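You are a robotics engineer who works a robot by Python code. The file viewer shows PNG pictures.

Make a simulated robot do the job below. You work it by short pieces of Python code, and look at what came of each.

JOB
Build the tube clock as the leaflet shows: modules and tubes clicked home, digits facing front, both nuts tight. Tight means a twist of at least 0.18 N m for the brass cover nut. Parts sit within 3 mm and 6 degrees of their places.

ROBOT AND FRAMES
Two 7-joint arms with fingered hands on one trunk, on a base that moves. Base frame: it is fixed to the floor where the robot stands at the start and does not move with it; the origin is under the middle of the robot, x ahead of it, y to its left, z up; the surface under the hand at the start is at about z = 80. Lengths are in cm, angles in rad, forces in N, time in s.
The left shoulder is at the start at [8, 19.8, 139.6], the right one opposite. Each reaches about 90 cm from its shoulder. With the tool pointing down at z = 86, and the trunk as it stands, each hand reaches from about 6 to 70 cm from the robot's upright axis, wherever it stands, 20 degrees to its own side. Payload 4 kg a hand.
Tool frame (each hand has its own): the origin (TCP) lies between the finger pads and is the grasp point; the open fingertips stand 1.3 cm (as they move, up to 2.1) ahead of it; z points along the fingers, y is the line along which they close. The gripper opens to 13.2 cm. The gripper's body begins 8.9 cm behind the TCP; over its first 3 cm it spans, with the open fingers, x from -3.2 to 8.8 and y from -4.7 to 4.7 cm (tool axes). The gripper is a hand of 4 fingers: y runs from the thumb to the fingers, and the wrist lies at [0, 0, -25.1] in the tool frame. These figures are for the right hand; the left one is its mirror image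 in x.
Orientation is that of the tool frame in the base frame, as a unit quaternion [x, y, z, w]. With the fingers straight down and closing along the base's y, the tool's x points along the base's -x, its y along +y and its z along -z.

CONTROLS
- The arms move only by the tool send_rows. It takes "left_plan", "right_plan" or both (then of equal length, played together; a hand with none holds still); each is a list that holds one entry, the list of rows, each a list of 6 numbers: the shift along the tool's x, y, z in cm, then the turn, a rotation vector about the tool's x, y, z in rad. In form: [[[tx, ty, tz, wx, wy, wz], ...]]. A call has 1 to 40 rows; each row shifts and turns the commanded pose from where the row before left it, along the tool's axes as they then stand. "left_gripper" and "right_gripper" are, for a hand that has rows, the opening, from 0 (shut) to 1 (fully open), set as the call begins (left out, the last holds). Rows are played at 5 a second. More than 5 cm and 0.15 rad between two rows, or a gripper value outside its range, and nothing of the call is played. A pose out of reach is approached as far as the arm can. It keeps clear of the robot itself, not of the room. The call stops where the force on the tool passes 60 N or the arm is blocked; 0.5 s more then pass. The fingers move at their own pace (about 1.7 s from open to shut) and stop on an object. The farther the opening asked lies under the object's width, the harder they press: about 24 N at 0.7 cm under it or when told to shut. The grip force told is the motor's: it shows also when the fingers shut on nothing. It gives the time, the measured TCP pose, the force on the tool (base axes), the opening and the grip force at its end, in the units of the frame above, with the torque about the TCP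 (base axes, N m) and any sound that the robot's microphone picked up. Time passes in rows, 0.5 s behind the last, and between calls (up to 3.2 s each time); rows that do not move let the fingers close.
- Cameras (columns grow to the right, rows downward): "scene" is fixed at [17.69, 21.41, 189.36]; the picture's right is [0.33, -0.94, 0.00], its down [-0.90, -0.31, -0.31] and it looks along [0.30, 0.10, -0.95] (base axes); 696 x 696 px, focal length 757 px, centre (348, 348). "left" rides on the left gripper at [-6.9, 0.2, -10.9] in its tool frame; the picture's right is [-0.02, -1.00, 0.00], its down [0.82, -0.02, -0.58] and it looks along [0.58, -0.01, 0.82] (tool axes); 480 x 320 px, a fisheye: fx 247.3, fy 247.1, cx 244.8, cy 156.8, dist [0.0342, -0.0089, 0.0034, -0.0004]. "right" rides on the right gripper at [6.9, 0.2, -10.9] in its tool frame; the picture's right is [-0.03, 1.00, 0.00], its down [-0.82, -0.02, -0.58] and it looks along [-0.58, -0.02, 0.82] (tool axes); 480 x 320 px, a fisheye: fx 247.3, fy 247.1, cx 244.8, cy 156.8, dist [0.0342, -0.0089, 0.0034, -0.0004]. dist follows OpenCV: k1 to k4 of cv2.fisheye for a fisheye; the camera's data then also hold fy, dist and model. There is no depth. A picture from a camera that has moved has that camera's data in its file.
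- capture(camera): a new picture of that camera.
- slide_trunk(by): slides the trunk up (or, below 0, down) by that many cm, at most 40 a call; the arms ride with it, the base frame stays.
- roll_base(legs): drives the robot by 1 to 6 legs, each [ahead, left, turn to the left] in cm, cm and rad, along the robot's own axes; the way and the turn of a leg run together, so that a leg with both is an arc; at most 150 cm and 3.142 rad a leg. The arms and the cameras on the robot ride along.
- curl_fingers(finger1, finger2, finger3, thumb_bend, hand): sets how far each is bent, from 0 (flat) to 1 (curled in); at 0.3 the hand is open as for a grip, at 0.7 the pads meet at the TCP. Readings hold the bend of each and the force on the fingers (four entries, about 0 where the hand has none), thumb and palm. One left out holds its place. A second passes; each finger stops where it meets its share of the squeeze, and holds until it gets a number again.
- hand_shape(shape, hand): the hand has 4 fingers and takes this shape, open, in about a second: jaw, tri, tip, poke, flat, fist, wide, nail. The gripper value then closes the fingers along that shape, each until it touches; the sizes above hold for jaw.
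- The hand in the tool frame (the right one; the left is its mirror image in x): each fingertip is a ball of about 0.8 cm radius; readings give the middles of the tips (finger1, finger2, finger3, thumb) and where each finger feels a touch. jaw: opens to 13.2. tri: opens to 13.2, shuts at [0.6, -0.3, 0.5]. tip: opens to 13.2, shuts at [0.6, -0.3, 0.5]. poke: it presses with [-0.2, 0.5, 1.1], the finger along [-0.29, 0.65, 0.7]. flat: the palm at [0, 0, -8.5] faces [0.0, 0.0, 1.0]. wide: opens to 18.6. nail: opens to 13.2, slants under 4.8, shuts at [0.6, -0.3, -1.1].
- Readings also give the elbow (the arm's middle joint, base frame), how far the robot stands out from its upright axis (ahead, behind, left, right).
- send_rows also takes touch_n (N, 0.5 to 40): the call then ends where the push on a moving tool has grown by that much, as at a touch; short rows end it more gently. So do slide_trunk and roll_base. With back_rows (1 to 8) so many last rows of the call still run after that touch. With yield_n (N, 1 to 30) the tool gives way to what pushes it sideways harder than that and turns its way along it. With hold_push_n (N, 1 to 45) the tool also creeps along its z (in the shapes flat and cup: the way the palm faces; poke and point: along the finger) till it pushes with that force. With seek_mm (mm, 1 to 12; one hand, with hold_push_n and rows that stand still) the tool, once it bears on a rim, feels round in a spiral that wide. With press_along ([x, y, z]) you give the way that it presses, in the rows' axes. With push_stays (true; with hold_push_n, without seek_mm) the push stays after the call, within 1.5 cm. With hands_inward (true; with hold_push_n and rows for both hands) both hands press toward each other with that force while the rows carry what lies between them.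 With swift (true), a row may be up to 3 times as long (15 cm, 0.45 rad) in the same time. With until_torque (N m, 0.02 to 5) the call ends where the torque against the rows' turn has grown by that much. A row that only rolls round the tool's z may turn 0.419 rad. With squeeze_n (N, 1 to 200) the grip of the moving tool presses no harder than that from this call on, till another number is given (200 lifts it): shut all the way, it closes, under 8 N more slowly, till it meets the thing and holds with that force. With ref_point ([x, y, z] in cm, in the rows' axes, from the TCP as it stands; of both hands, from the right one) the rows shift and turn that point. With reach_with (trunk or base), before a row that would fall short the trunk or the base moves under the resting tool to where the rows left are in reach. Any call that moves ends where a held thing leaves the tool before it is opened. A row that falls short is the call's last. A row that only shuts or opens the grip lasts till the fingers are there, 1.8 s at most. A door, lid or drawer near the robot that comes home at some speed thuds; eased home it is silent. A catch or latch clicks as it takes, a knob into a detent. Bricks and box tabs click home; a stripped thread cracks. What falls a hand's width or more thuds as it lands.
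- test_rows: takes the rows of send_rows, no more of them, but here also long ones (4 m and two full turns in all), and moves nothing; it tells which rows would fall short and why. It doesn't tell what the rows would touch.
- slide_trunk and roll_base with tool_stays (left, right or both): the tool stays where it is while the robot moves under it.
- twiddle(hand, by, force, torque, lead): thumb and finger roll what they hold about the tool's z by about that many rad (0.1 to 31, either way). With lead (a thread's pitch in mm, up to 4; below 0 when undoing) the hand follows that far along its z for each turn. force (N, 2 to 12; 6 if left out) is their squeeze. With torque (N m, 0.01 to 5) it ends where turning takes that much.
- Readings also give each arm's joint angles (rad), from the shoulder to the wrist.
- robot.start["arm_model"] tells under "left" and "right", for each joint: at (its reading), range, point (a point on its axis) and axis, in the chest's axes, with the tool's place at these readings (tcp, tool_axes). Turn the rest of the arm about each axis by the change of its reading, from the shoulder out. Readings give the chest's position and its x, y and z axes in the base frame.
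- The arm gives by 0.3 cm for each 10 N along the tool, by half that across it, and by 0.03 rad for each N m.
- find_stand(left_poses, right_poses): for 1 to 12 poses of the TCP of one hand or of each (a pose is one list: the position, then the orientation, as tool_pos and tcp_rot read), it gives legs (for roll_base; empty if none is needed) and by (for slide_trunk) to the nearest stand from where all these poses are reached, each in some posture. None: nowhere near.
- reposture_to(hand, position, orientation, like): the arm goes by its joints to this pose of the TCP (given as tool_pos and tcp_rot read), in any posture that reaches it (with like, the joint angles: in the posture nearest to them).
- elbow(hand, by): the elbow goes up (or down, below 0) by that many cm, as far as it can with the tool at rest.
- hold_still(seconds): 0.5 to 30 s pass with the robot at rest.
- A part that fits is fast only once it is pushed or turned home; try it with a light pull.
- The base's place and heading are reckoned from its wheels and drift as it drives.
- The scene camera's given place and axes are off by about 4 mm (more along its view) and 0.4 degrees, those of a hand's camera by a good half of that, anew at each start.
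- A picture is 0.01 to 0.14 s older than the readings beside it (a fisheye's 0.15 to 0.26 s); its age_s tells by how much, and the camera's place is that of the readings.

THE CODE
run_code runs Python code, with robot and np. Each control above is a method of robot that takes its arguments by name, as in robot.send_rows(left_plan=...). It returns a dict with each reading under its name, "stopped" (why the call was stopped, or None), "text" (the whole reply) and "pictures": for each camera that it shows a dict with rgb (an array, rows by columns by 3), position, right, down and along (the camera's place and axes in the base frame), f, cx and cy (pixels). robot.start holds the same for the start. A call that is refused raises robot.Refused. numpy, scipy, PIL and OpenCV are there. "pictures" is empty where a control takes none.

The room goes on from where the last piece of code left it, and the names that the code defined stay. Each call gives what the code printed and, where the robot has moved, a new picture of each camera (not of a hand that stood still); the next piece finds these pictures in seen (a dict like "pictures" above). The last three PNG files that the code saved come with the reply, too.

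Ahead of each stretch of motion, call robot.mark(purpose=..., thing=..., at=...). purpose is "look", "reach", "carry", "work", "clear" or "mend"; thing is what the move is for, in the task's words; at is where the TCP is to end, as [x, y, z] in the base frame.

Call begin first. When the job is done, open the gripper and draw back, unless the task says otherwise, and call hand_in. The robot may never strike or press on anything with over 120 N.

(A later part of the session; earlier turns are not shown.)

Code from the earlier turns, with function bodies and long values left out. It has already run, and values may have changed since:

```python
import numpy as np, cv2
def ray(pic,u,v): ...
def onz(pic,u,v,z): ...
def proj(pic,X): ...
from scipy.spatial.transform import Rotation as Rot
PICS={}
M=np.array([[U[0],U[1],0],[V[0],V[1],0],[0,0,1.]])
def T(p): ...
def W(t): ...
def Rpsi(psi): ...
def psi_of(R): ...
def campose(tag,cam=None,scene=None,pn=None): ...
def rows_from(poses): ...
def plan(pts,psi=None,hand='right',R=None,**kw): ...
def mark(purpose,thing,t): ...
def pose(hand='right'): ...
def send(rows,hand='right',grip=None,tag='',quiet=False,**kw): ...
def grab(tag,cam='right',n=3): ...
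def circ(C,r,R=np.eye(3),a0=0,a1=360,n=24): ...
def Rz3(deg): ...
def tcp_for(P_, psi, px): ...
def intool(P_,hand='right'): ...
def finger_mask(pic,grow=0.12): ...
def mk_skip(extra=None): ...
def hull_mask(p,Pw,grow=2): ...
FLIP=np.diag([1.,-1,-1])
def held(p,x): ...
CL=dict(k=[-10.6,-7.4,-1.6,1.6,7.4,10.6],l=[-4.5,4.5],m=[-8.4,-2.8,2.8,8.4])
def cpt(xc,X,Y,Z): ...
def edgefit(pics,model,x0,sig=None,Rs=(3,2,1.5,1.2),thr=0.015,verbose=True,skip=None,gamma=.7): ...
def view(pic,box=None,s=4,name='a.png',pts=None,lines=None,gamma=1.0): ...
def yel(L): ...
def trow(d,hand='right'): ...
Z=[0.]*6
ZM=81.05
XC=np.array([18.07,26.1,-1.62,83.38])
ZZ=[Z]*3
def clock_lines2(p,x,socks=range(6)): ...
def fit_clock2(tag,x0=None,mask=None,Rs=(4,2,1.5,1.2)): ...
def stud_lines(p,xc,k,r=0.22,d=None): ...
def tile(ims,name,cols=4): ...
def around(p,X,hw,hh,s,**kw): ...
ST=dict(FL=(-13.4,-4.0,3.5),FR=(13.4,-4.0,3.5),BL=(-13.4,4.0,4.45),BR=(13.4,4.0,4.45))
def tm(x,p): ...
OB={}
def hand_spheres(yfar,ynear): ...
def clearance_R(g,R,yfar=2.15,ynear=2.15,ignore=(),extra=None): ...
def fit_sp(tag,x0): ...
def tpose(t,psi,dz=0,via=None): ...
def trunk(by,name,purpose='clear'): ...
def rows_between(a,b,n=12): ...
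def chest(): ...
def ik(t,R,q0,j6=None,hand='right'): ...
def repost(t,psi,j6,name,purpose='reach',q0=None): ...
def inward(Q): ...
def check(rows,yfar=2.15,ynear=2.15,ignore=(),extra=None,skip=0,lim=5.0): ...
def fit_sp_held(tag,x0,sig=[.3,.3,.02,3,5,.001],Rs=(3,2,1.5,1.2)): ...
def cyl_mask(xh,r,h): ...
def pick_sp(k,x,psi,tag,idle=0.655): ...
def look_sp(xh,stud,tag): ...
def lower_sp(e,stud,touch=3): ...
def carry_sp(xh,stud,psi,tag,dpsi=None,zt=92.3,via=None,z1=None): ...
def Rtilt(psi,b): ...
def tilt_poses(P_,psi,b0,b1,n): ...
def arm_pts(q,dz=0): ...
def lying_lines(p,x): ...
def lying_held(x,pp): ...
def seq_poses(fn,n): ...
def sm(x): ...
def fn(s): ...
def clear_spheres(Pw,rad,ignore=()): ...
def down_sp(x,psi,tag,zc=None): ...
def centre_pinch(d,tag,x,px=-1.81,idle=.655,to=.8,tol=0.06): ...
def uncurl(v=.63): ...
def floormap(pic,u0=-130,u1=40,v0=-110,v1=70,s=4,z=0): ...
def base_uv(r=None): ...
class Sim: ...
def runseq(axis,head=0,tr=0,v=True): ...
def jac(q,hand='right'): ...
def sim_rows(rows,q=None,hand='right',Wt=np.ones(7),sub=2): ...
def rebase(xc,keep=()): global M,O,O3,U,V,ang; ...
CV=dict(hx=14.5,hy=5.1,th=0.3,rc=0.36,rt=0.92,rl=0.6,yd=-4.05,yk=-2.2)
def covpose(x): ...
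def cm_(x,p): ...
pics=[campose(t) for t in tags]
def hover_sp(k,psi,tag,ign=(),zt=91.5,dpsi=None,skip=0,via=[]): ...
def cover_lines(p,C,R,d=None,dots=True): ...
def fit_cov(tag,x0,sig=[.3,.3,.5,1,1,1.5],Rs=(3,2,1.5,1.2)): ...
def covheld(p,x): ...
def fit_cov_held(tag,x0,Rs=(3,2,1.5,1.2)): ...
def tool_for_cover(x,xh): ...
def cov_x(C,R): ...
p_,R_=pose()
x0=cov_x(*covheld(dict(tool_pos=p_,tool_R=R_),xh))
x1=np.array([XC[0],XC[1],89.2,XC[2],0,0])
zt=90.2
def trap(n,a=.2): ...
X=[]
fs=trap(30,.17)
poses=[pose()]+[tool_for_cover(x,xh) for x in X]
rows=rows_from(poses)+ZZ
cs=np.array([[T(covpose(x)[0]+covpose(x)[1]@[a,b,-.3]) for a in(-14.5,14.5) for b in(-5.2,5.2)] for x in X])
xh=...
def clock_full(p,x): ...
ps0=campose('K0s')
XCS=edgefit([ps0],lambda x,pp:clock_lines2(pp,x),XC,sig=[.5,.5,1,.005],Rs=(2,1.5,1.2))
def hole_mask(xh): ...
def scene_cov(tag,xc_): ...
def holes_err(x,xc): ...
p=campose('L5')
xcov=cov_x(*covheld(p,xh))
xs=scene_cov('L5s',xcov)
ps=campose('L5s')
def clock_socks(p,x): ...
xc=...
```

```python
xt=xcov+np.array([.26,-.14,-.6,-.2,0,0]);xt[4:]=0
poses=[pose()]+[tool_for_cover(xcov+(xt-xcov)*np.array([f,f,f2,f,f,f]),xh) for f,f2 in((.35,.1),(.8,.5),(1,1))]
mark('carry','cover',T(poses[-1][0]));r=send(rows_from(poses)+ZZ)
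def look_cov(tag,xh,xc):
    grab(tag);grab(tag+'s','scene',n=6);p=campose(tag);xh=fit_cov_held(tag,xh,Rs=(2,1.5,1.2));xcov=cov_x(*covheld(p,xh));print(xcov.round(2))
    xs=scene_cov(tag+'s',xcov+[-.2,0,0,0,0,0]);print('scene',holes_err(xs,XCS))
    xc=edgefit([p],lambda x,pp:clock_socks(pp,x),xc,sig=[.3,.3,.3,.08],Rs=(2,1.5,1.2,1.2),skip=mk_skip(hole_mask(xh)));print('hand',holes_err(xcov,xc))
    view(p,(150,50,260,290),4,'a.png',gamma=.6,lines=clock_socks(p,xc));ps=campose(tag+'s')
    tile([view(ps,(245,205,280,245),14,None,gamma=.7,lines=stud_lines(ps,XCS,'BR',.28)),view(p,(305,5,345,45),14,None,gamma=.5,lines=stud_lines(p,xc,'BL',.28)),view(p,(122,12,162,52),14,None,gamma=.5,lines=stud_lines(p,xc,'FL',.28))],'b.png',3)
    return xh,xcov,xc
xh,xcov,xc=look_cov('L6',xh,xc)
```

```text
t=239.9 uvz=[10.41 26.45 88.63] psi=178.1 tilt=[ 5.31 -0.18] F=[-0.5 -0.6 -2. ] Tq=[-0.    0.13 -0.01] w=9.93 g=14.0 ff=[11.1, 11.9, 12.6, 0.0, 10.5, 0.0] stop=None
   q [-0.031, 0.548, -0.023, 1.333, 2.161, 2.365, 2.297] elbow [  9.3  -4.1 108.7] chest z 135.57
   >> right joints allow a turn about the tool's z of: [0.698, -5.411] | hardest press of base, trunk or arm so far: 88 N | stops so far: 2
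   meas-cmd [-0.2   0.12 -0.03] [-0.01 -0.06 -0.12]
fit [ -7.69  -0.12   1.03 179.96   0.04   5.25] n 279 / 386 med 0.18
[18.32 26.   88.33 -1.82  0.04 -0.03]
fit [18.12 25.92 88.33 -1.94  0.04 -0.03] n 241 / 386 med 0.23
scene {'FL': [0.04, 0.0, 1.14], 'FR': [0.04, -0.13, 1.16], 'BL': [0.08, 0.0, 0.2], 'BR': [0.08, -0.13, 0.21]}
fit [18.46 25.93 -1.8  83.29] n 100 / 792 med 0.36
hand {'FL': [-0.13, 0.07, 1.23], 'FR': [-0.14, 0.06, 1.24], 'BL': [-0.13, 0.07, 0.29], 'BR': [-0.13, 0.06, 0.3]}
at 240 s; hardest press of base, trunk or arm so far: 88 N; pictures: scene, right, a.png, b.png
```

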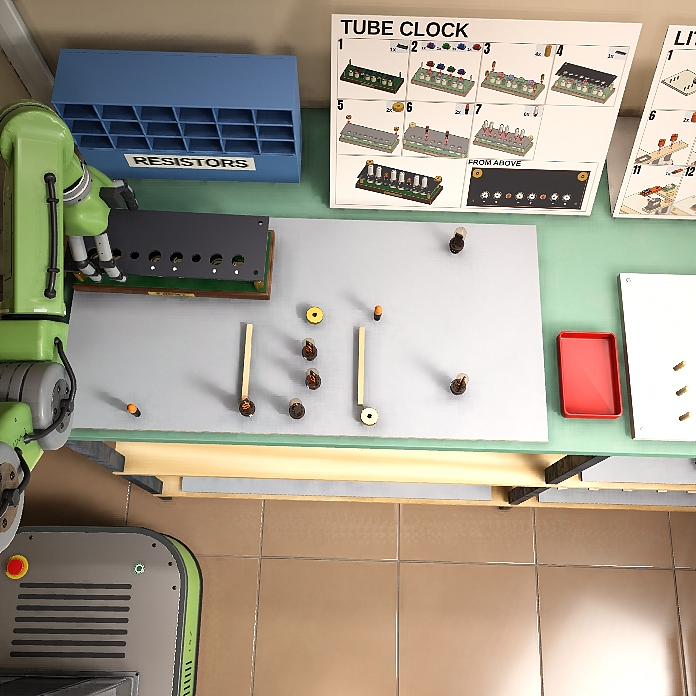

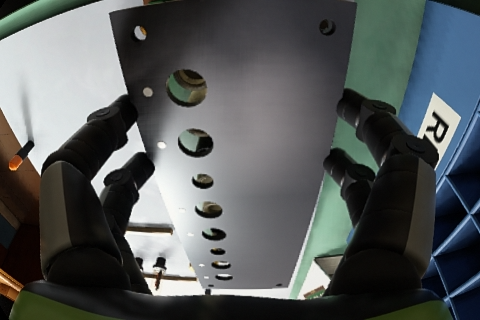

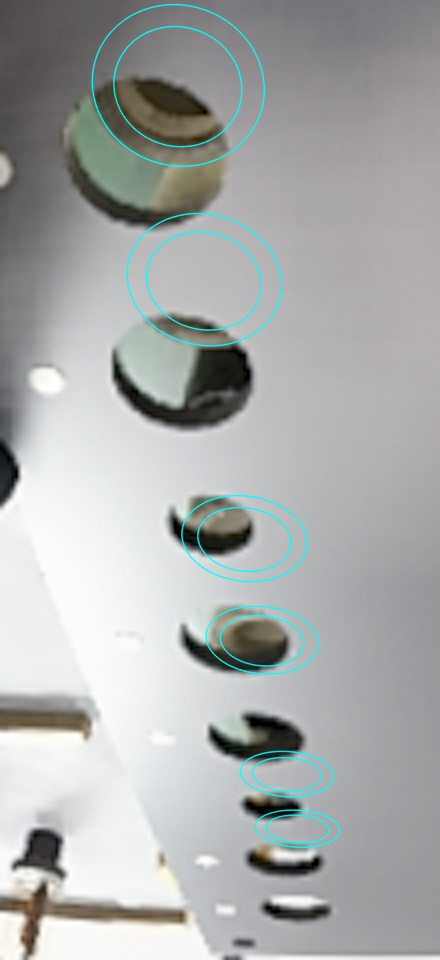

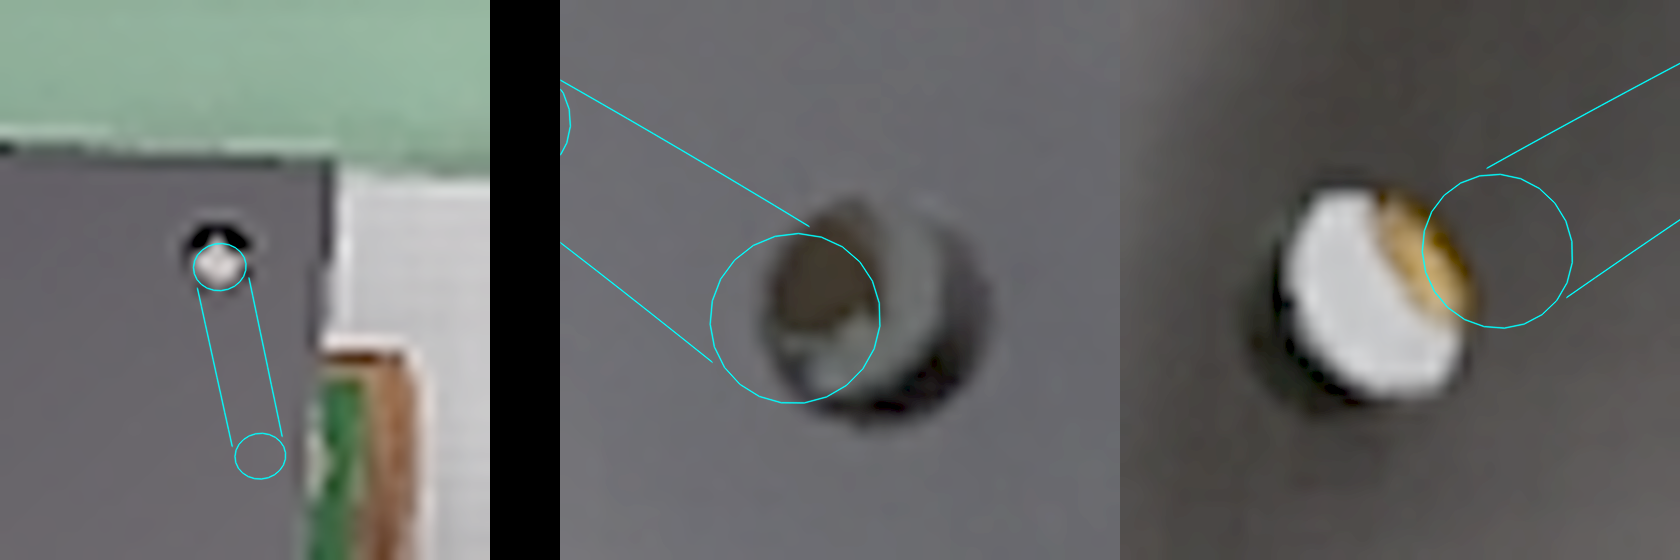

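```python
xt=xcov+np.array([-.03,.05,-.85,.2,0,0]);xt[4:]=0
poses=[pose()]+[tool_for_cover(xcov+(xt-xcov)*np.array([f,f,f2,f,f,f]),xh) for f,f2 in((.7,.1),(1,.25),(1,.45),(1,.65),(1,.85),(1,1))]
mark('carry','cover',T(poses[-1][0]));r=send(rows_from(poses)+ZZ,touch_n=3);print(r.get('right_mean force'))
xh,xcov,xc=look_cov('L7',xh,xc-np.array([.13,-.05,0,0]))
```

```text
t=241.9 uvz=[10.4  26.31 87.82] psi=178.1 tilt=[ 5.34 -0.02] F=[-0.1  0.3 -1.6] Tq=[0.04 0.12 0.03] w=9.93 g=13.5 ff=[11.2, 12.1, 12.8, 0.0, 10.4, 0.1] stop=None
   q [-0.031, 0.545, -0.033, 1.328, 2.183, 2.332, 2.321] elbow [  9.2  -4.3 108.3] chest z 135.57
   >> right joints allow a turn about the tool's z of: [0.698, -5.411] | hardest press of base, trunk or arm so far: 88 N | stops so far: 2
   meas-cmd [-0.15 -0.07  0.02] [ 0.19 -0.1  -0.29]
[-0.19, 0.0, -1.97]
fit [ -7.69  -0.1    1.02 180.08  -0.     5.26] n 274 / 386 med 0.18
[18.26 26.05 87.49 -1.56 -0.02 -0.01]
fit [18.05 25.87 87.49 -1.64 -0.02 -0.01] n 244 / 386 med 0.23
scene {'FL': [-0.01, -0.12, 0.31], 'FR': [-0.01, -0.12, 0.32], 'BL': [-0.01, -0.12, -0.64], 'BR': [-0.01, -0.11, -0.64]}
fit [18.26 26.12 -1.81 83.34] n 125 / 792 med 0.31
hand {'FL': [0.01, -0.13, 0.35], 'FR': [0.02, -0.02, 0.35], 'BL': [-0.02, -0.13, -0.6], 'BR': [-0.02, -0.01, -0.6]}
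at 242 s; hardest press of base, trunk or arm so far: 88 N; pictures: scene, right, a.png, b.png
```

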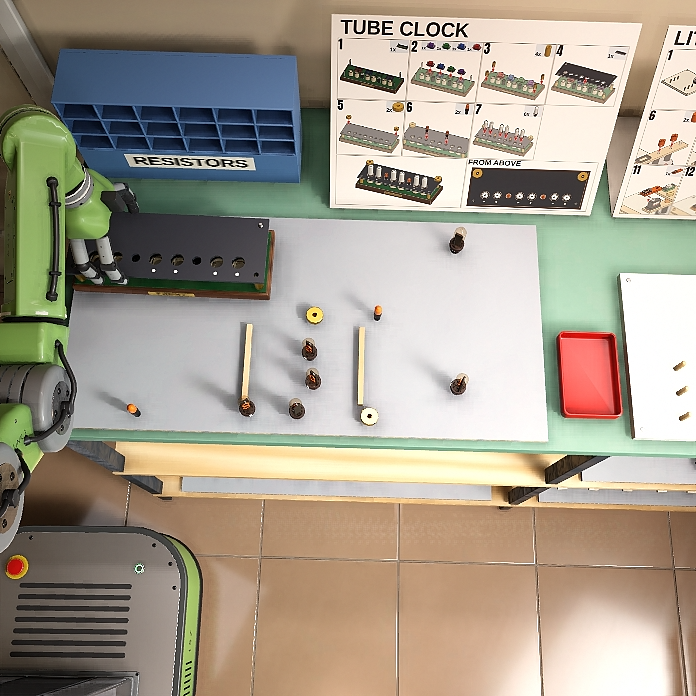

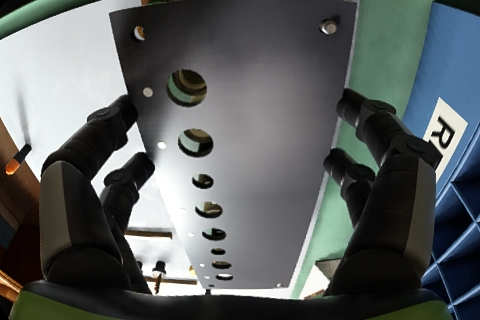

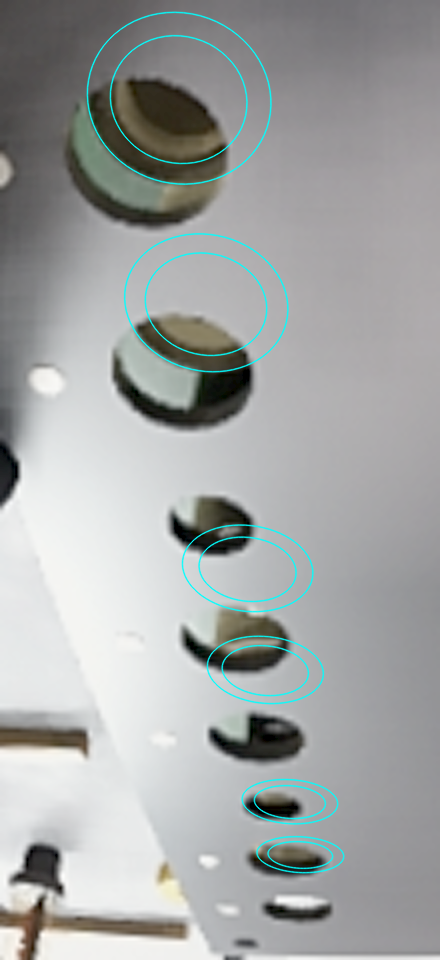

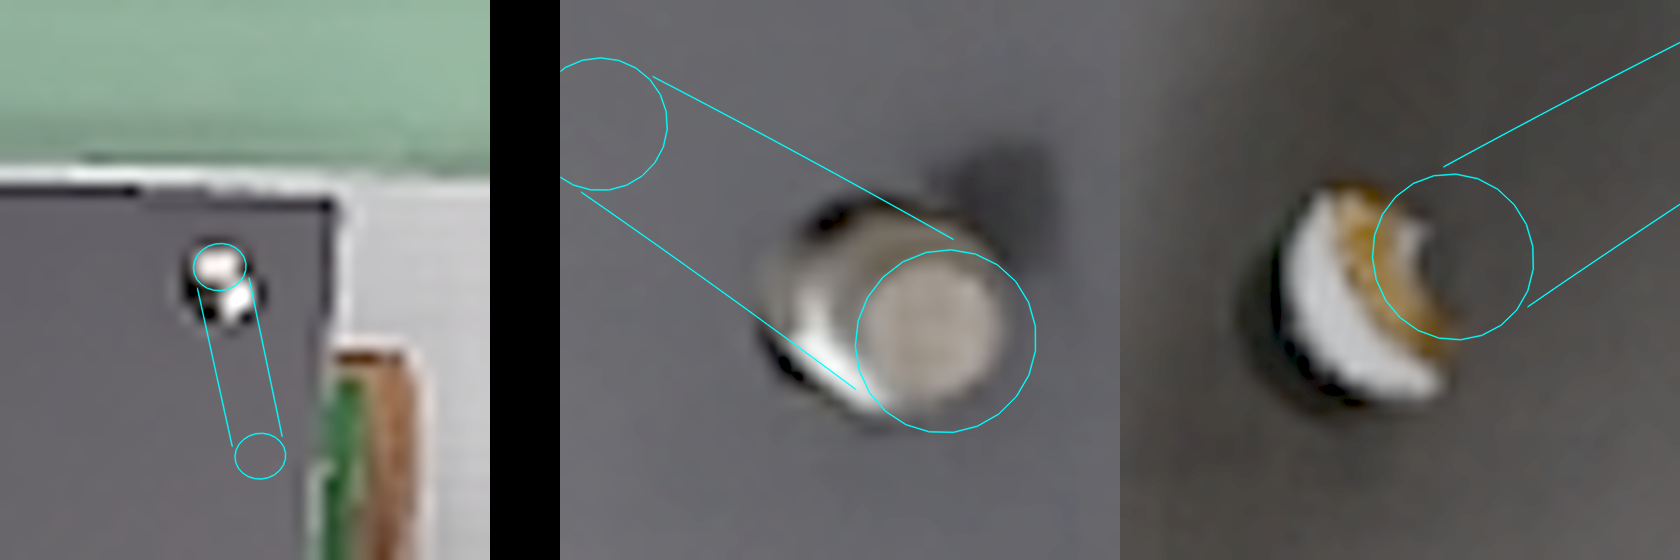

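```python
mark('carry','cover',T(pose()[0])-[0,0,1.3])
rows=[trow([0,.04,-.2])]+[trow([0,0,-.2])]*6
r=send(rows+ZZ,touch_n=3);print(r.get('right_mean force'))
grab('L8');grab('L8s','scene',n=6);p=campose('L8');xh=fit_cov_held('L8',xh,Rs=(2,1.5,1.2));xcov=cov_x(*covheld(p,xh));print(xcov.round(2))
xs=edgefit([campose('L8s')],lambda x,pp:cover_lines(pp,*covpose(x)),np.r_[XCS[:2],86.3,XCS[2],0,0],sig=[.02,.02,.5,.1,.001,1],Rs=(2,1.5,1.2),skip=lambda p,Q:Q[:,0]<128)
view(campose('L8s'),(50,200,310,310),5,'b.png',gamma=.7)
```

```text
t=243.9 uvz=[10.56 26.54 86.81] psi=178.0 tilt=[ 5.24 -0.09] F=[ 0.7 -0.3  0.2] Tq=[ 0.    0.07 -0.02] w=9.92 g=13.9 ff=[11.5, 11.6, 12.6, 0.1, 10.7, 0.0] stop=stopped in row 7 (right hand): the force on the tool changed by as much as was asked; the commanded pose now lies on the row's line, as far along as the tool got
   q [-0.03, 0.553, -0.051, 1.302, 2.224, 2.274, 2.363] elbow [  9.2  -4.3 108.3] chest z 135.56
   >> right joints allow a turn about the tool's z of: [0.524, -5.411] | hardest press of base, trunk or arm so far: 88 N | stops so far: 2 | stopped in row 7 (right hand): the force on the tool changed by as much as was asked; the commanded pose now lies on the row's line, as far along as the tool got
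None
fit [ -7.69  -0.11   0.99 180.01  -0.21   5.21] n 273 / 386 med 0.2
[18.3  26.17 86.53 -1.96 -0.12 -0.04]
fit [18.07 25.99 86.52 -1.64  0.    0.22] n 236 / 386 med 0.21
at 244 s; hardest press of base, trunk or arm so far: 88 N; pictures: scene, right, b.png
```

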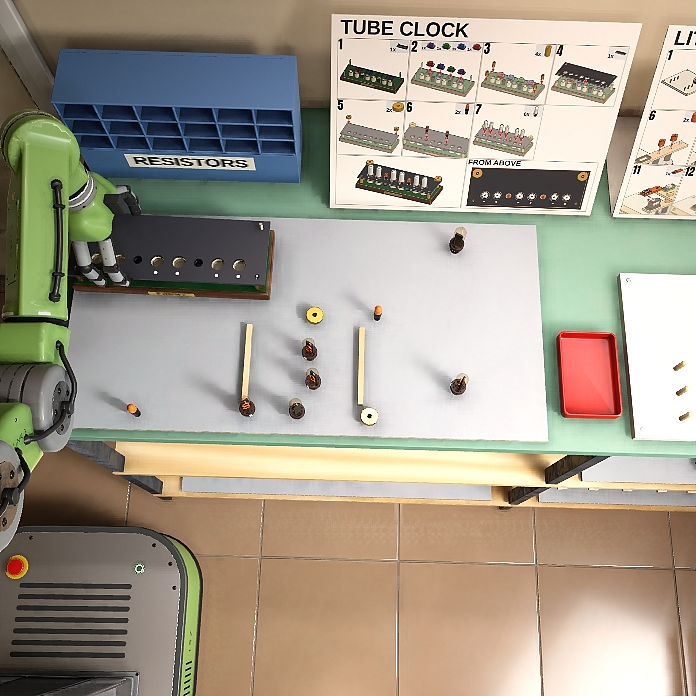

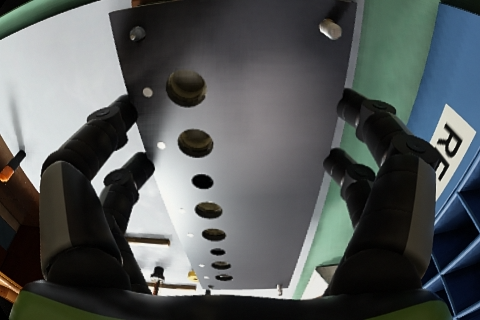

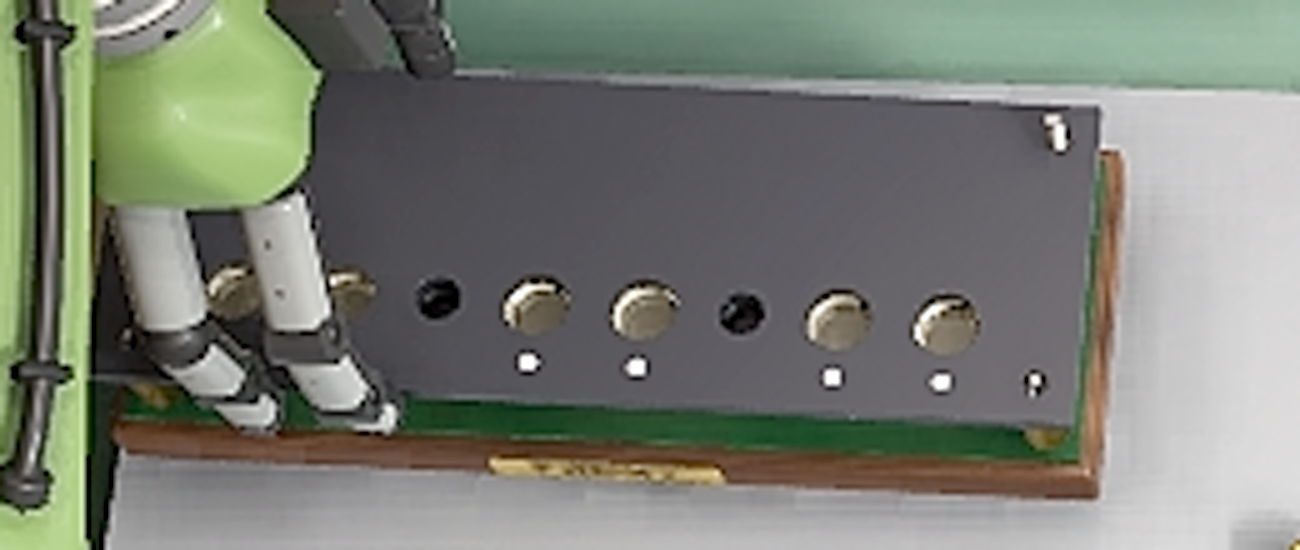

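```python
p0=T(pose()[0]);up=p0+[0,0,4.2];mark('clear','cover',up)
send([Z],grip=11.6/13.2,quiet=True)
send(plan([up],step=2.0)+ZZ)
grab('L9');grab('L9s','scene',n=6);p=campose('L9');xk=fit_cov('L9',np.r_[18.3,26.1,86.3,-1.7,0,0]);view(p,None,2,'a.png',gamma=.6,lines=cover_lines(p,*covpose(xk)))
ims=[]
for t in PICS:
    if PICS[t].get('tool_pos') is None or t.endswith('l'):continue
    pp=campose(t)
    for k,c in (('n1',(39.83,17.38)),('n2',(48.3,1.9))):
        X=W([*c,81.8]);q=proj(pp,X);d=X-pp['position'];D=np.linalg.norm(d);el=np.degrees(np.arcsin(-d[2]/D))
        if 15<q[0]<465 and 15<q[1]<265 and D<36 and d@pp['along']>0 and not finger_mask(pp)[int(q[1]),int(q[0])]:
            h=int(247*2.2/D);im=view(pp,(q[0]-h,q[1]-h,q[0]+h,q[1]+h),1,None,gamma=.7);im=cv2.resize(im,(260,260),interpolation=cv2.INTER_CUBIC);cv2.putText(im,f'{t} {k} el{el:.0f} D{D:.0f}',(2,14),0,.5,(255,0,0));ims.append(im)
print(len(ims));tile(ims[:20],'b.png',5)
```

```text
t=246.8 uvz=[10.63 26.4  90.92] psi=178.1 tilt=[ 5.5  -0.05] F=[ 0.4 -0.5 -0.2] Tq=[ 0.   -0.02 -0.02] w=11.76 g=0.1 ff=[0.0, 0.1, 0.1, 0.1, 0.0, 0.0] stop=None
   q [-0.031, 0.536, 0.033, 1.356, 2.059, 2.494, 2.196] elbow [  9.2  -3.5 108.7] chest z 135.57
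   >> right joints allow a turn about the tool's z of: [0.698, -5.411] | hardest press of base, trunk or arm so far: 88 N | stops so far: 2
   meas-cmd [ 0.07 -0.15 -0.09] [ 0.02 -0.14  0.05]
fit [18.35 26.2  86.48 -1.96 -0.02 -0.07] n 350 / 386 med 0.18
9
at 247 s; hardest press of base, trunk or arm so far: 88 N; pictures: scene, right, a.png, b.png
```

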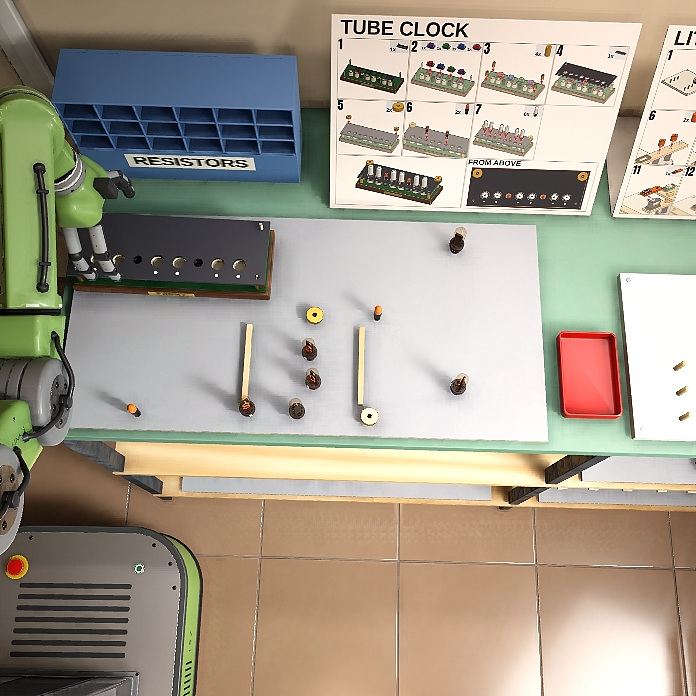

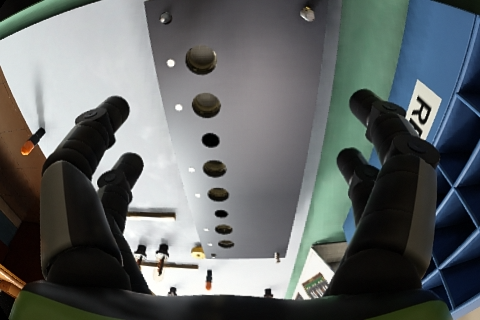

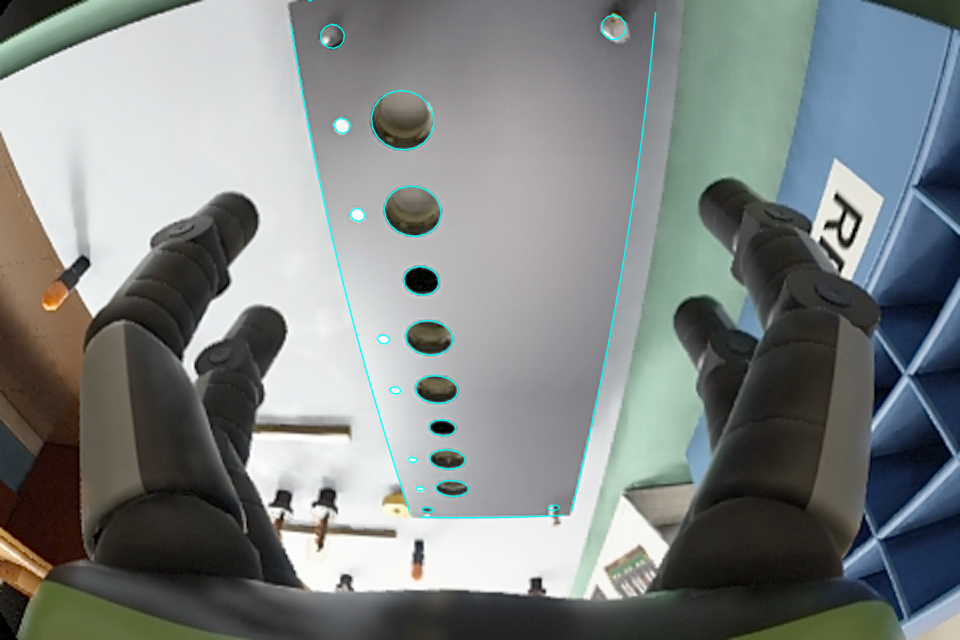

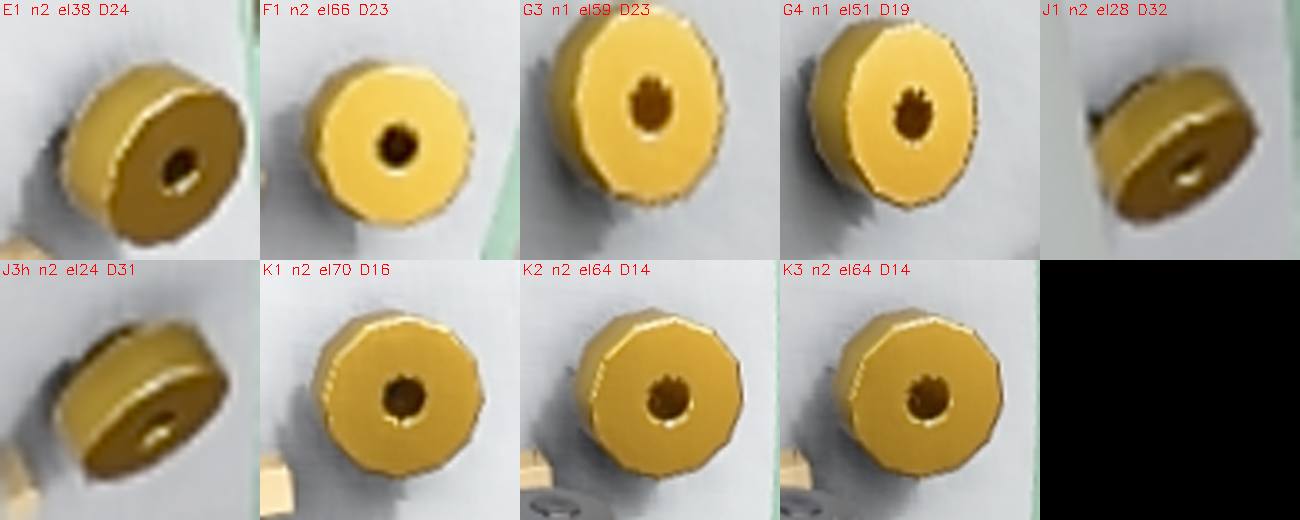

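```python
NU=dict(r=1.35,h=1.45,hb=0.35,ri=0.36)
def nut_lines(p,C,R,d=None):
    d=d or NU;P_=lambda z:C+R@[0,0,z];cl=R.T@(p['position']-C);a=np.degrees(np.arctan2(cl[1],cl[0]))
    return [circ(P_(d['h']),d['r'],R,a+95,a+265,24),circ(P_(d['h']),d['r']-.03,R,a-85,a+85,20),circ(P_(d['hb']),d['r'],R,a-80,a+80,22),circ(P_(d['h']),d['ri'],R,n=13)]
tags=['E1','F1','J3h','K1','K2']
def nm(x,p):
    i=[id(q) for q in pics].index(id(p));return nut_lines(p,W([x[0]+x[6+2*i],x[1]+x[7+2*i],ZM]),np.eye(3),dict(r=x[2],h=x[3],hb=x[4],ri=x[5]))
pics=[campose(t) for t in tags]
xn=edgefit(pics,nm,np.r_[48.35,1.9,1.35,1.45,.35,.36,np.zeros(10)],sig=[.3,.3,.2,.4,.4,.1]+[.07]*10,Rs=(3,2,1.5,1.2))
tile([cv2.resize(around(p,W([48.3,1.9,82]),int(247*2.2/np.linalg.norm(W([48.3,1.9,82])-p['position'])),int(247*2.2/np.linalg.norm(W([48.3,1.9,82])-p['position'])),8,lines=nm(xn,p),gamma=.7),(330,330)) for p in pics]+[cv2.resize(view(campose('J5'),(25,258,55,288),10,None,gamma=.7),(330,330))],'a.png',3)
ps=campose('K0s')
for q in[(55,104),(297,112),(61,49),(297,56)]:
    d=ray(ps,*q);c=T(ps['position']);dt=M@d;print(q,[(v,(c+dt*(v-c[1])/dt[1]).round(1)) for v in(39,40.9,43)])
view(ps,(40,40,320,200),4,'b.png')
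```

```text
fit [48.25  1.95  1.27  1.33  0.44  0.33 -0.11  0.07 -0.05  0.08  0.02 -0.01
  0.07 -0.06  0.06 -0.08] n 377 / 395 med 0.28
Traceback (most recent call last):
  File "code137", line 10, in <module>
    tile([cv2.resize(around(p,W([48.3,1.9,82]),int(247*2.2/np.linalg.norm(W([48.3,1.9,82])-p['position'])),int(247*2.2/np.linalg.norm(W([48.3,1.9,82])-p['position'])),8,lines=nm(xn,p),gamma=.7),(330,330)) for p in pics]+[cv2.resize(view(campose('J5'),(25,258,55,288),10,None,gamma=.7),(330,330))],'a.png',3)
          ~~~~~~~~~~^^^^^^^^^^^^^^^^^^^^^^^^^^^^^^^^^^^^^^^^^^^^^^^^^^^^^^^^^^^^^^^^^^^^^^^^^^^^^^^^^^^^^^^^^^^^^^^^^^^^^^^^^^^^^^^^^^^^^^^^^^^^^^^^^^^^^^^^^^^^^^^^^^^^^^^^^^^^^^^^^^^^^^^^^^^^^^^^^^^^^^^^
cv2.error: OpenCV(4.12.0) :-1: error: (-5:Bad argument) in function 'resize'
> Overload resolution failed:
>  - src is not a numerical tuple
>  - Expected Ptr<cv::UMat> for argument 'src'
at 247 s; hardest press of base, trunk or arm so far: 88 N; pictures: none, as the robot has not moved
```

```python
def zoom(p,X,half,size=330,**kw):
    X=np.array(X,float);q=proj(p,X);h=max(4,int(p['f']*half/np.linalg.norm(X-p['position'])));s=max(1,int(np.ceil(size/(2*h))))
    im=view(p,(int(q[0])-h,int(q[1])-h,int(q[0])+h,int(q[1])+h),s,None,**kw);o=np.zeros((2*h*s,2*h*s,3),np.uint8);o[:im.shape[0],:im.shape[1]]=im[:2*h*s,:2*h*s]
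    return cv2.resize(o,(size,size),interpolation=cv2.INTER_AREA)
tile([zoom(p,W([48.3,1.9,82]),2.2,lines=nm(xn,p),gamma=.7) for p in pics]+[zoom(campose('J5'),W([48.3,1.9,82]),2.5,gamma=.7),zoom(campose('L8'),W([39.8,17.4,82]),2.5,gamma=.7),zoom(campose('L9'),W([39.8,17.4,82]),2.5,gamma=.7)],'a.png',4)
ps=campose('K0s')
for q in[(55,104),(297,112),(61,49),(297,56)]:
    d=ray(ps,*q);c=T(ps['position']);dt=M@d;print(q,[(c+dt*(v-c[1])/dt[1]).round(1) for v in(39,40.9,43)])
view(ps,(40,40,320,200),4,'b.png')
```

```text
(55, 104) [array([  5. ,  39. , 102.8]), array([  3.8,  40.9, 100.2]), array([ 2.5, 43. , 97.3])]
(297, 112) [array([ 37.5,  39. , 102.2]), array([37.3, 40.9, 99.6]), array([37. , 43. , 96.6])]
(61, 49) [array([  9.6,  39. , 113.7]), array([  8.6,  40.9, 111.4]), array([  7.4,  43. , 108.8])]
(297, 56) [array([ 38.1,  39. , 113.4]), array([ 37.9,  40.9, 111. ]), array([ 37.7,  43. , 108.5])]
at 247 s; hardest press of base, trunk or arm so far: 88 N; pictures: a.png, b.png
```

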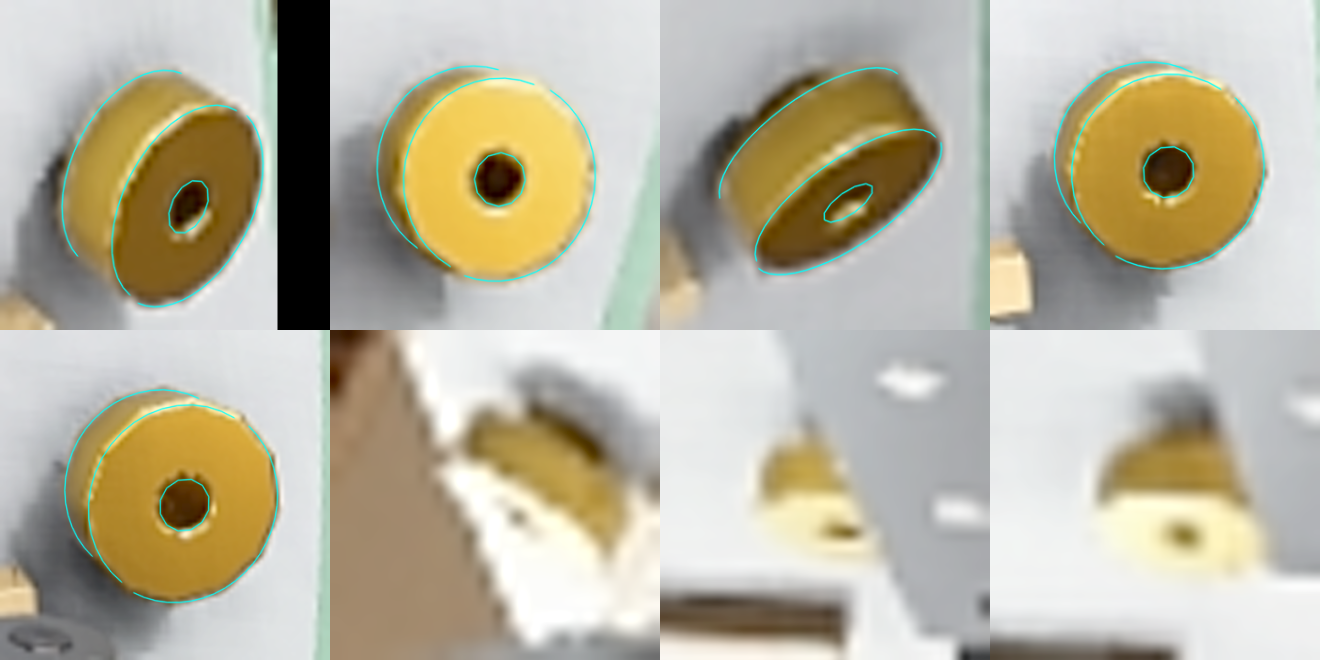

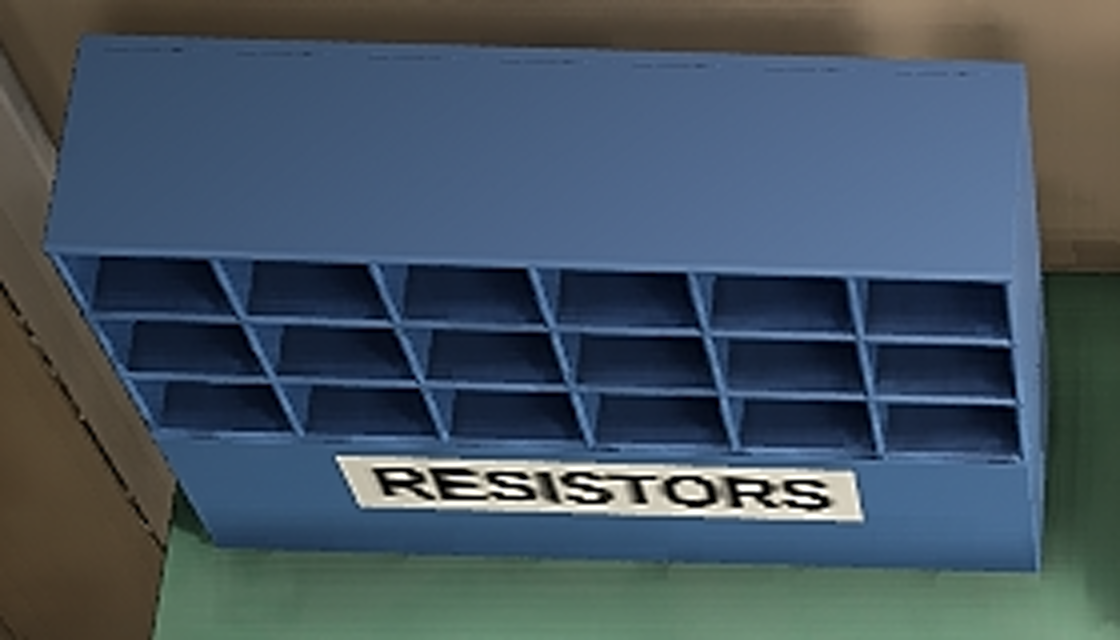

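```python
NU.update(r=1.27,h=1.33,hb=.44,ri=.33)
XK=np.array([18.3,26.12,86.42,-1.85,0,0])
def kpt(x,X,Y,Z=0):
    C,R=covpose(x);return T(C+R@[X,Y,Z])
for k in('socks','mods','spBR','spBL','spFL','spFR'):OB.pop(k,None)
OB['cover']=[(*kpt(XK,X,Y)[:2],0.75,86.42) for X in np.linspace(-13.9,13.9,35) for Y in np.linspace(-4.6,4.6,12)]
for k,(X,Y,H) in ST.items():OB['stud'+k]=[(*kpt(XK,X,Y)[:2],.3,83.4+H)]
ps=campose('L9s');a,b=T(onz(ps,248,324,81.95)),T(onz(ps,245.5,398,81.95));print(a,b)
OB['stick1']=[(*(a+(b-a)*f)[:2],.55,81.95) for f in np.linspace(0,1.05,15)]
OB['org']=[(u,41.9,1.0,100.5) for u in np.arange(3,38,.7)]
def clearance_R(g,R,yfar=2.15,ynear=2.15,ignore=(),extra=None):
    S=hand_spheres(yfar,ynear)
    if extra is not None:S=np.vstack([S,extra])
    Pw=np.array(g)+S[:,:3]@(M@R).T;best=(99,None)
    for k,cs in OB.items():
        if k in ignore:continue
        c=np.array(cs,float)
        d=np.hypot(np.maximum(np.hypot(Pw[:,None,0]-c[:,0],Pw[:,None,1]-c[:,1])-c[:,2],0),np.maximum(Pw[:,None,2]-c[:,3],0))-S[:,3:4]
        if d.min()<best[0]:best=(round(float(d.min()),2),k)
    return best
def clearance(g,psi,yfar=2.15,ynear=2.15,ignore=()): return clearance_R(g,Rpsi(psi),yfar,ynear,ignore)
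def fit_nut(tag,x0,sig=[1,1,.3],Rs=(5,3,2,1.5,1.2)):
    p=campose(tag);return edgefit([p],lambda x,pp:nut_lines(pp,W(x),np.eye(3)),x0,sig=sig,skip=mk_skip(),Rs=Rs)
NP={}
for k,c in (('nut1',(39.83,17.38)),('nut2',(48.3,1.9))):NP[k]=fit_nut('K0s',[*c,ZM],sig=[1,1,.001],Rs=(2,1.5,1.2))
NZ=1.0
for k in NP:print(k,[(ps_,clearance(tcp_for(NP[k]+[0,0,NZ],ps_,-1.8),ps_,2.65,2.65,ignore=[k])) for ps_ in range(-180,180,30)])
psi=40;g=tcp_for(NP['nut1']+[0,0,NZ],psi,-1.8);h=g+[0,0,1.8]
rows=plan([[22,24,91.5],[g[0],g[1],91.2],h],psi=psi,dpsi=(psi-psi_of(pose()[1]))%360,rwin=(0,.78),rad=2.5)+ZZ
if check(rows,2.7,2.7):
    mark('reach','brass nut',h);r=send(rows,grip=3.7/13.2);print(r['right_fingertips'])
    grab('M0');p=campose('M0');x=fit_nut('M0',NP['nut1']);view(p,(170,70,310,210),4,'b.png',lines=nut_lines(p,W(x),np.eye(3)))
```

```text
[29.8901067  15.76248622 81.95      ] [30.21177435  4.26198936 81.95      ]
fit [39.87 17.41 81.05] n 76 / 79 med 0.23
fit [48.27  1.89 81.05] n 74 / 79 med 0.24
nut1 [(-180, (-0.71, 't3')), (-150, (-1.2, 't3')), (-120, (0.05, 't3')), (-90, (1.32, 't3')), (-60, (-0.63, 't3')), (-30, (-0.84, 't3')), (0, (-0.71, 't3')), (30, (1.33, 'stick')), (60, (1.96, 'cover')), (90, (1.14, 'cover')), (120, (1.64, 'cover')), (150, (0.55, 't3'))]
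nut2 [(-180, (-0.03, 'stick')), (-150, (-0.7, 'stick')), (-120, (-0.25, 'stick')), (-90, (0.89, 'stick')), (-60, (1.93, 'stick')), (-30, (1.32, 'stick')), (0, (-0.03, 'stick')), (30, (-0.7, 'stick')), (60, (-0.54, 'stick')), (90, (0.01, 'stick')), (120, (0.44, 'stick')), (150, (-0.65, 'stick'))]
rows 38 clearance (1.32, 'nut1', 34) inward -0.0 -0.0 j2 min 0.37 j6 max 2.49 j7 -2.14 2.2 | every row is in reach
t=255.1 uvz=[41.36 18.67 84.2 ] psi=40.1 tilt=[-0.13 -0.19] F=[-0.1 -0.8  0.4] Tq=[0.02 0.02 0.  ] w=3.78 g=0.1 ff=[0.0, 0.1, 0.0, 0.0, 0.1, 0.0] stop=None
   q [0.634, 0.499, 0.281, 0.857, 2.475, 2.012, -1.998] elbow [ 23.4  -6.  111. ] chest z 135.12
   >> right joints allow a turn about the tool's z of: [4.887, -1.047] | hardest press of base, trunk or arm so far: 88 N | stops so far: 2
   meas-cmd [ 0.11  0.11 -0.15] [-0.19  0.13  0.09]
[[1.86, 2.64, 0.5], [-1.85, 2.61, 0.48], [-1.82, -2.64, 0.51], [1.78, -2.59, 0.46]]
fit [39.84 17.34 80.91] n 75 / 79 med 0.18
at 255 s; hardest press of base, trunk or arm so far: 88 N; pictures: scene, right, b.png
```

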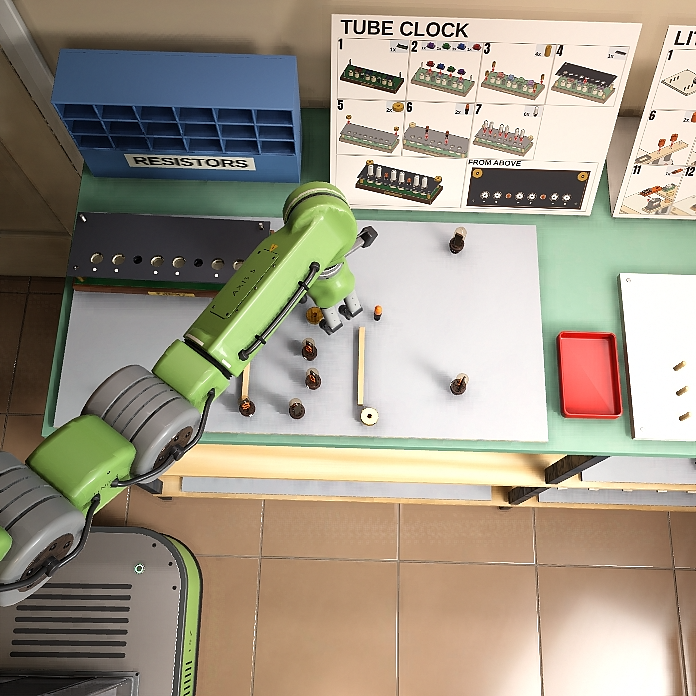

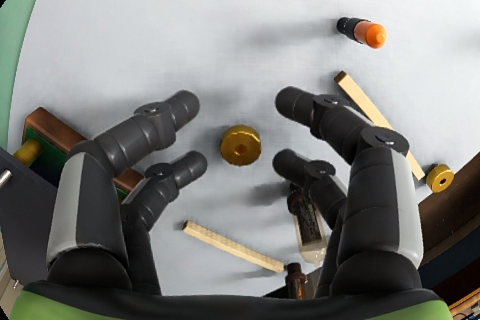

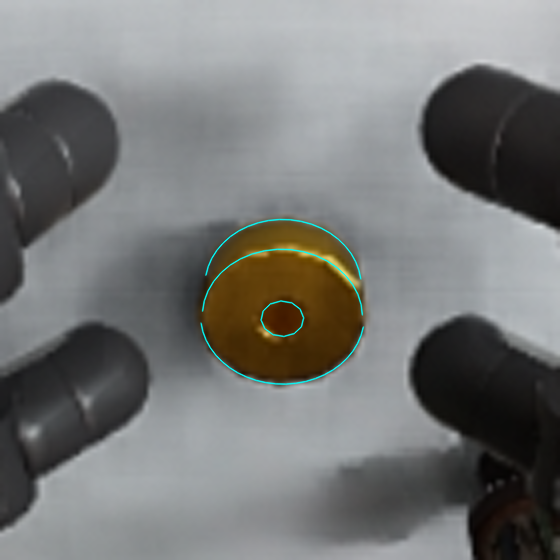

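```python
x=fit_nut('M0',[x[0],x[1],81.0],sig=[1,1,.01],Rs=(2,1.5,1.2))
def down_nut(x,psi,tag):
    g=tcp_for(x+[0,0,NZ],psi,-1.8);mark('reach','brass nut',g)
    r=send(plan([g+[0,0,1.0],g],psi=psi,step=0.6,rad=.8)+ZZ,touch_n=4);print(r['right_fingertips'])
    grab(tag);p=campose(tag);xf=fit_nut(tag,x,Rs=(3,2,1.5,1.2));x=fit_nut(tag,x,sig=[1,1,.01],Rs=(3,2,1.5,1.2));view(p,(170,80,310,220),4,'b.png',lines=nut_lines(p,W(x),np.eye(3)))
    print('nut foot in tool',intool(x).round(2),'free z',intool(xf).round(2));return x,intool(x)
x,d=down_nut(x,psi,'M1')
```

```text
fit [39.88 17.38 81.  ] n 75 / 79 med 0.22
t=256.7 uvz=[41.19 18.66 82.48] psi=40.1 tilt=[-0.13 -0.19] F=[-0.8  0.6  0.8] Tq=[-0.03 -0.02 -0.03] w=3.78 g=0.0 ff=[0.3, 0.0, 0.0, 0.0, 0.2, 0.1] stop=None
   q [0.635, 0.527, 0.23, 0.824, 2.517, 1.93, -1.957] elbow [ 23.1  -6.3 111.2] chest z 135.12
   >> right joints allow a turn about the tool's z of: [4.887, -1.047] | hardest press of base, trunk or arm so far: 88 N | stops so far: 2
   meas-cmd [-0.07  0.13 -0.02] [-0.19  0.13  0.09]
[[1.86, 2.64, 0.5], [-1.85, 2.61, 0.48], [-1.82, -2.64, 0.51], [1.78, -2.59, 0.46]]
fit [39.91 17.27 80.94] n 76 / 79 med 0.25
fit [39.94 17.3  81.  ] n 77 / 79 med 0.25
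nut foot in tool [-1.81  0.13  1.5 ] free z [-1.85  0.13  1.55]
at 257 s; hardest press of base, trunk or arm so far: 88 N; pictures: scene, right, b.png
```

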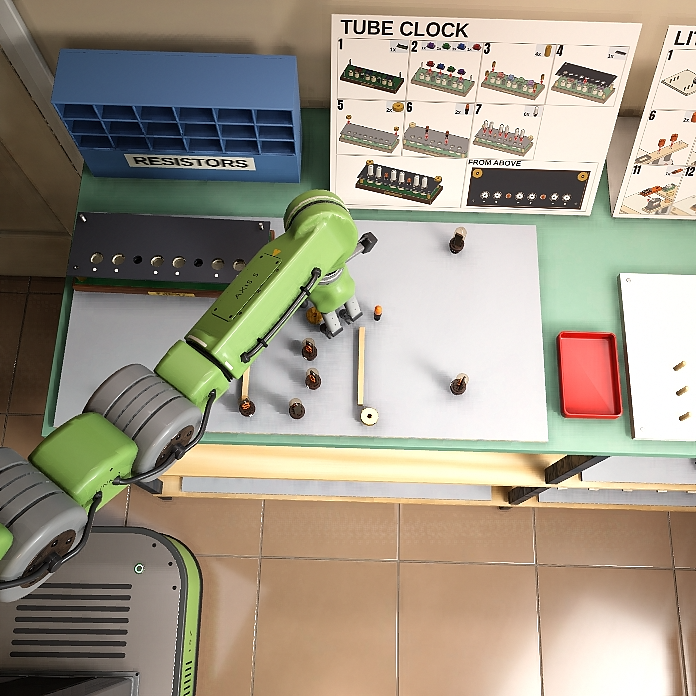

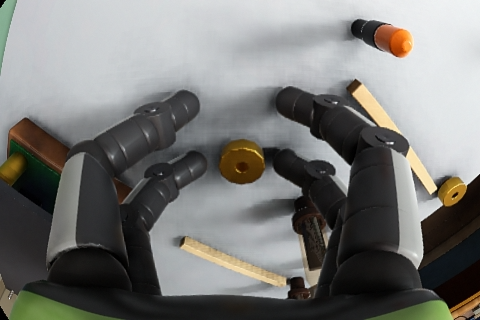

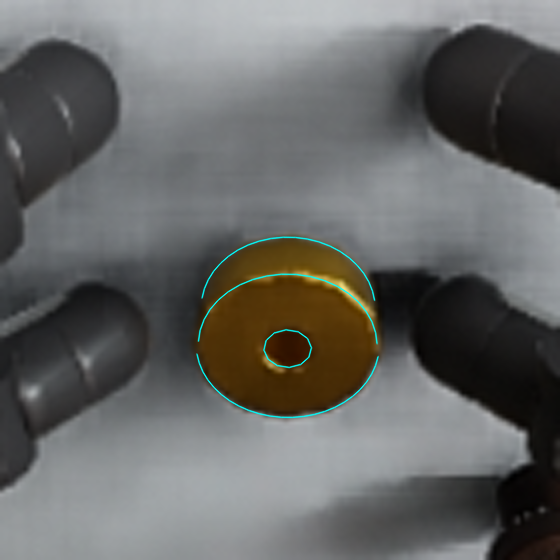

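```python
send([[0,0.11,-0.03,0,0,0]],quiet=True)
r=send([Z],grip=1.6/13.2);print(r['right_fingertips'],r['right_touch'])
def fit_nut_held(tag,x0,sig=[.3,.3,.05,3,3,.001],Rs=(3,2,1.5,1.2)):
    p=campose(tag,pn=np.zeros(6))
    def m(x,pp):
        C,R=held(pp,x);P_=lambda z:C+R@[0,0,z];d=NU
        return [circ(P_(d['h']),d['r'],R,110,250,24),circ(P_(d['h']),d['r']-.03,R,-70,70,20),circ(P_(d['hb']),d['r'],R,-68,68,22),circ(P_(d['h']),d['ri'],R,n=13)]
    return edgefit([p],m,x0,sig=sig,Rs=Rs),m
grab('M2');xh,m=fit_nut_held('M2',[-1.82,0,1.53,0,0,0]);p=campose('M2');view(p,(170,80,310,220),4,'b.png',lines=yel(m(xh,p)),gamma=.7)
```

```text
t=258.5 uvz=[41.28 18.57 82.25] psi=40.1 tilt=[-0.13 -0.19] F=[ 1.5 -0.7 -0.3] Tq=[-0.02  0.05 -0.01] w=1.68 g=0.0 ff=[0.0, 6.4, 6.2, 0.0, 0.0, 0.1] stop=None
   q [0.637, 0.524, 0.232, 0.826, 2.517, 1.932, -1.96] elbow [ 23.5  -6.4 111. ] chest z 135.12
   >> right joints allow a turn about the tool's z of: [4.887, -1.047] | hardest press of base, trunk or arm so far: 88 N | stops so far: 2
   meas-cmd [-0.03  0.07 -0.22] [-0.08  0.08  0.05]
[[1.79, 0.58, 0.14], [-1.75, 1.8, 0.49], [-1.76, -1.8, 0.37], [1.78, -0.92, 0.19]] [None, [-1.81, 1.23, 0.49], [-1.69, -1.29, 0.5], None]
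fit [-1.82 -0.06  1.52 -0.56 -0.74  0.  ] n 76 / 79 med 0.19
at 259 s; hardest press of base, trunk or arm so far: 88 N; pictures: scene, right, b.png
```

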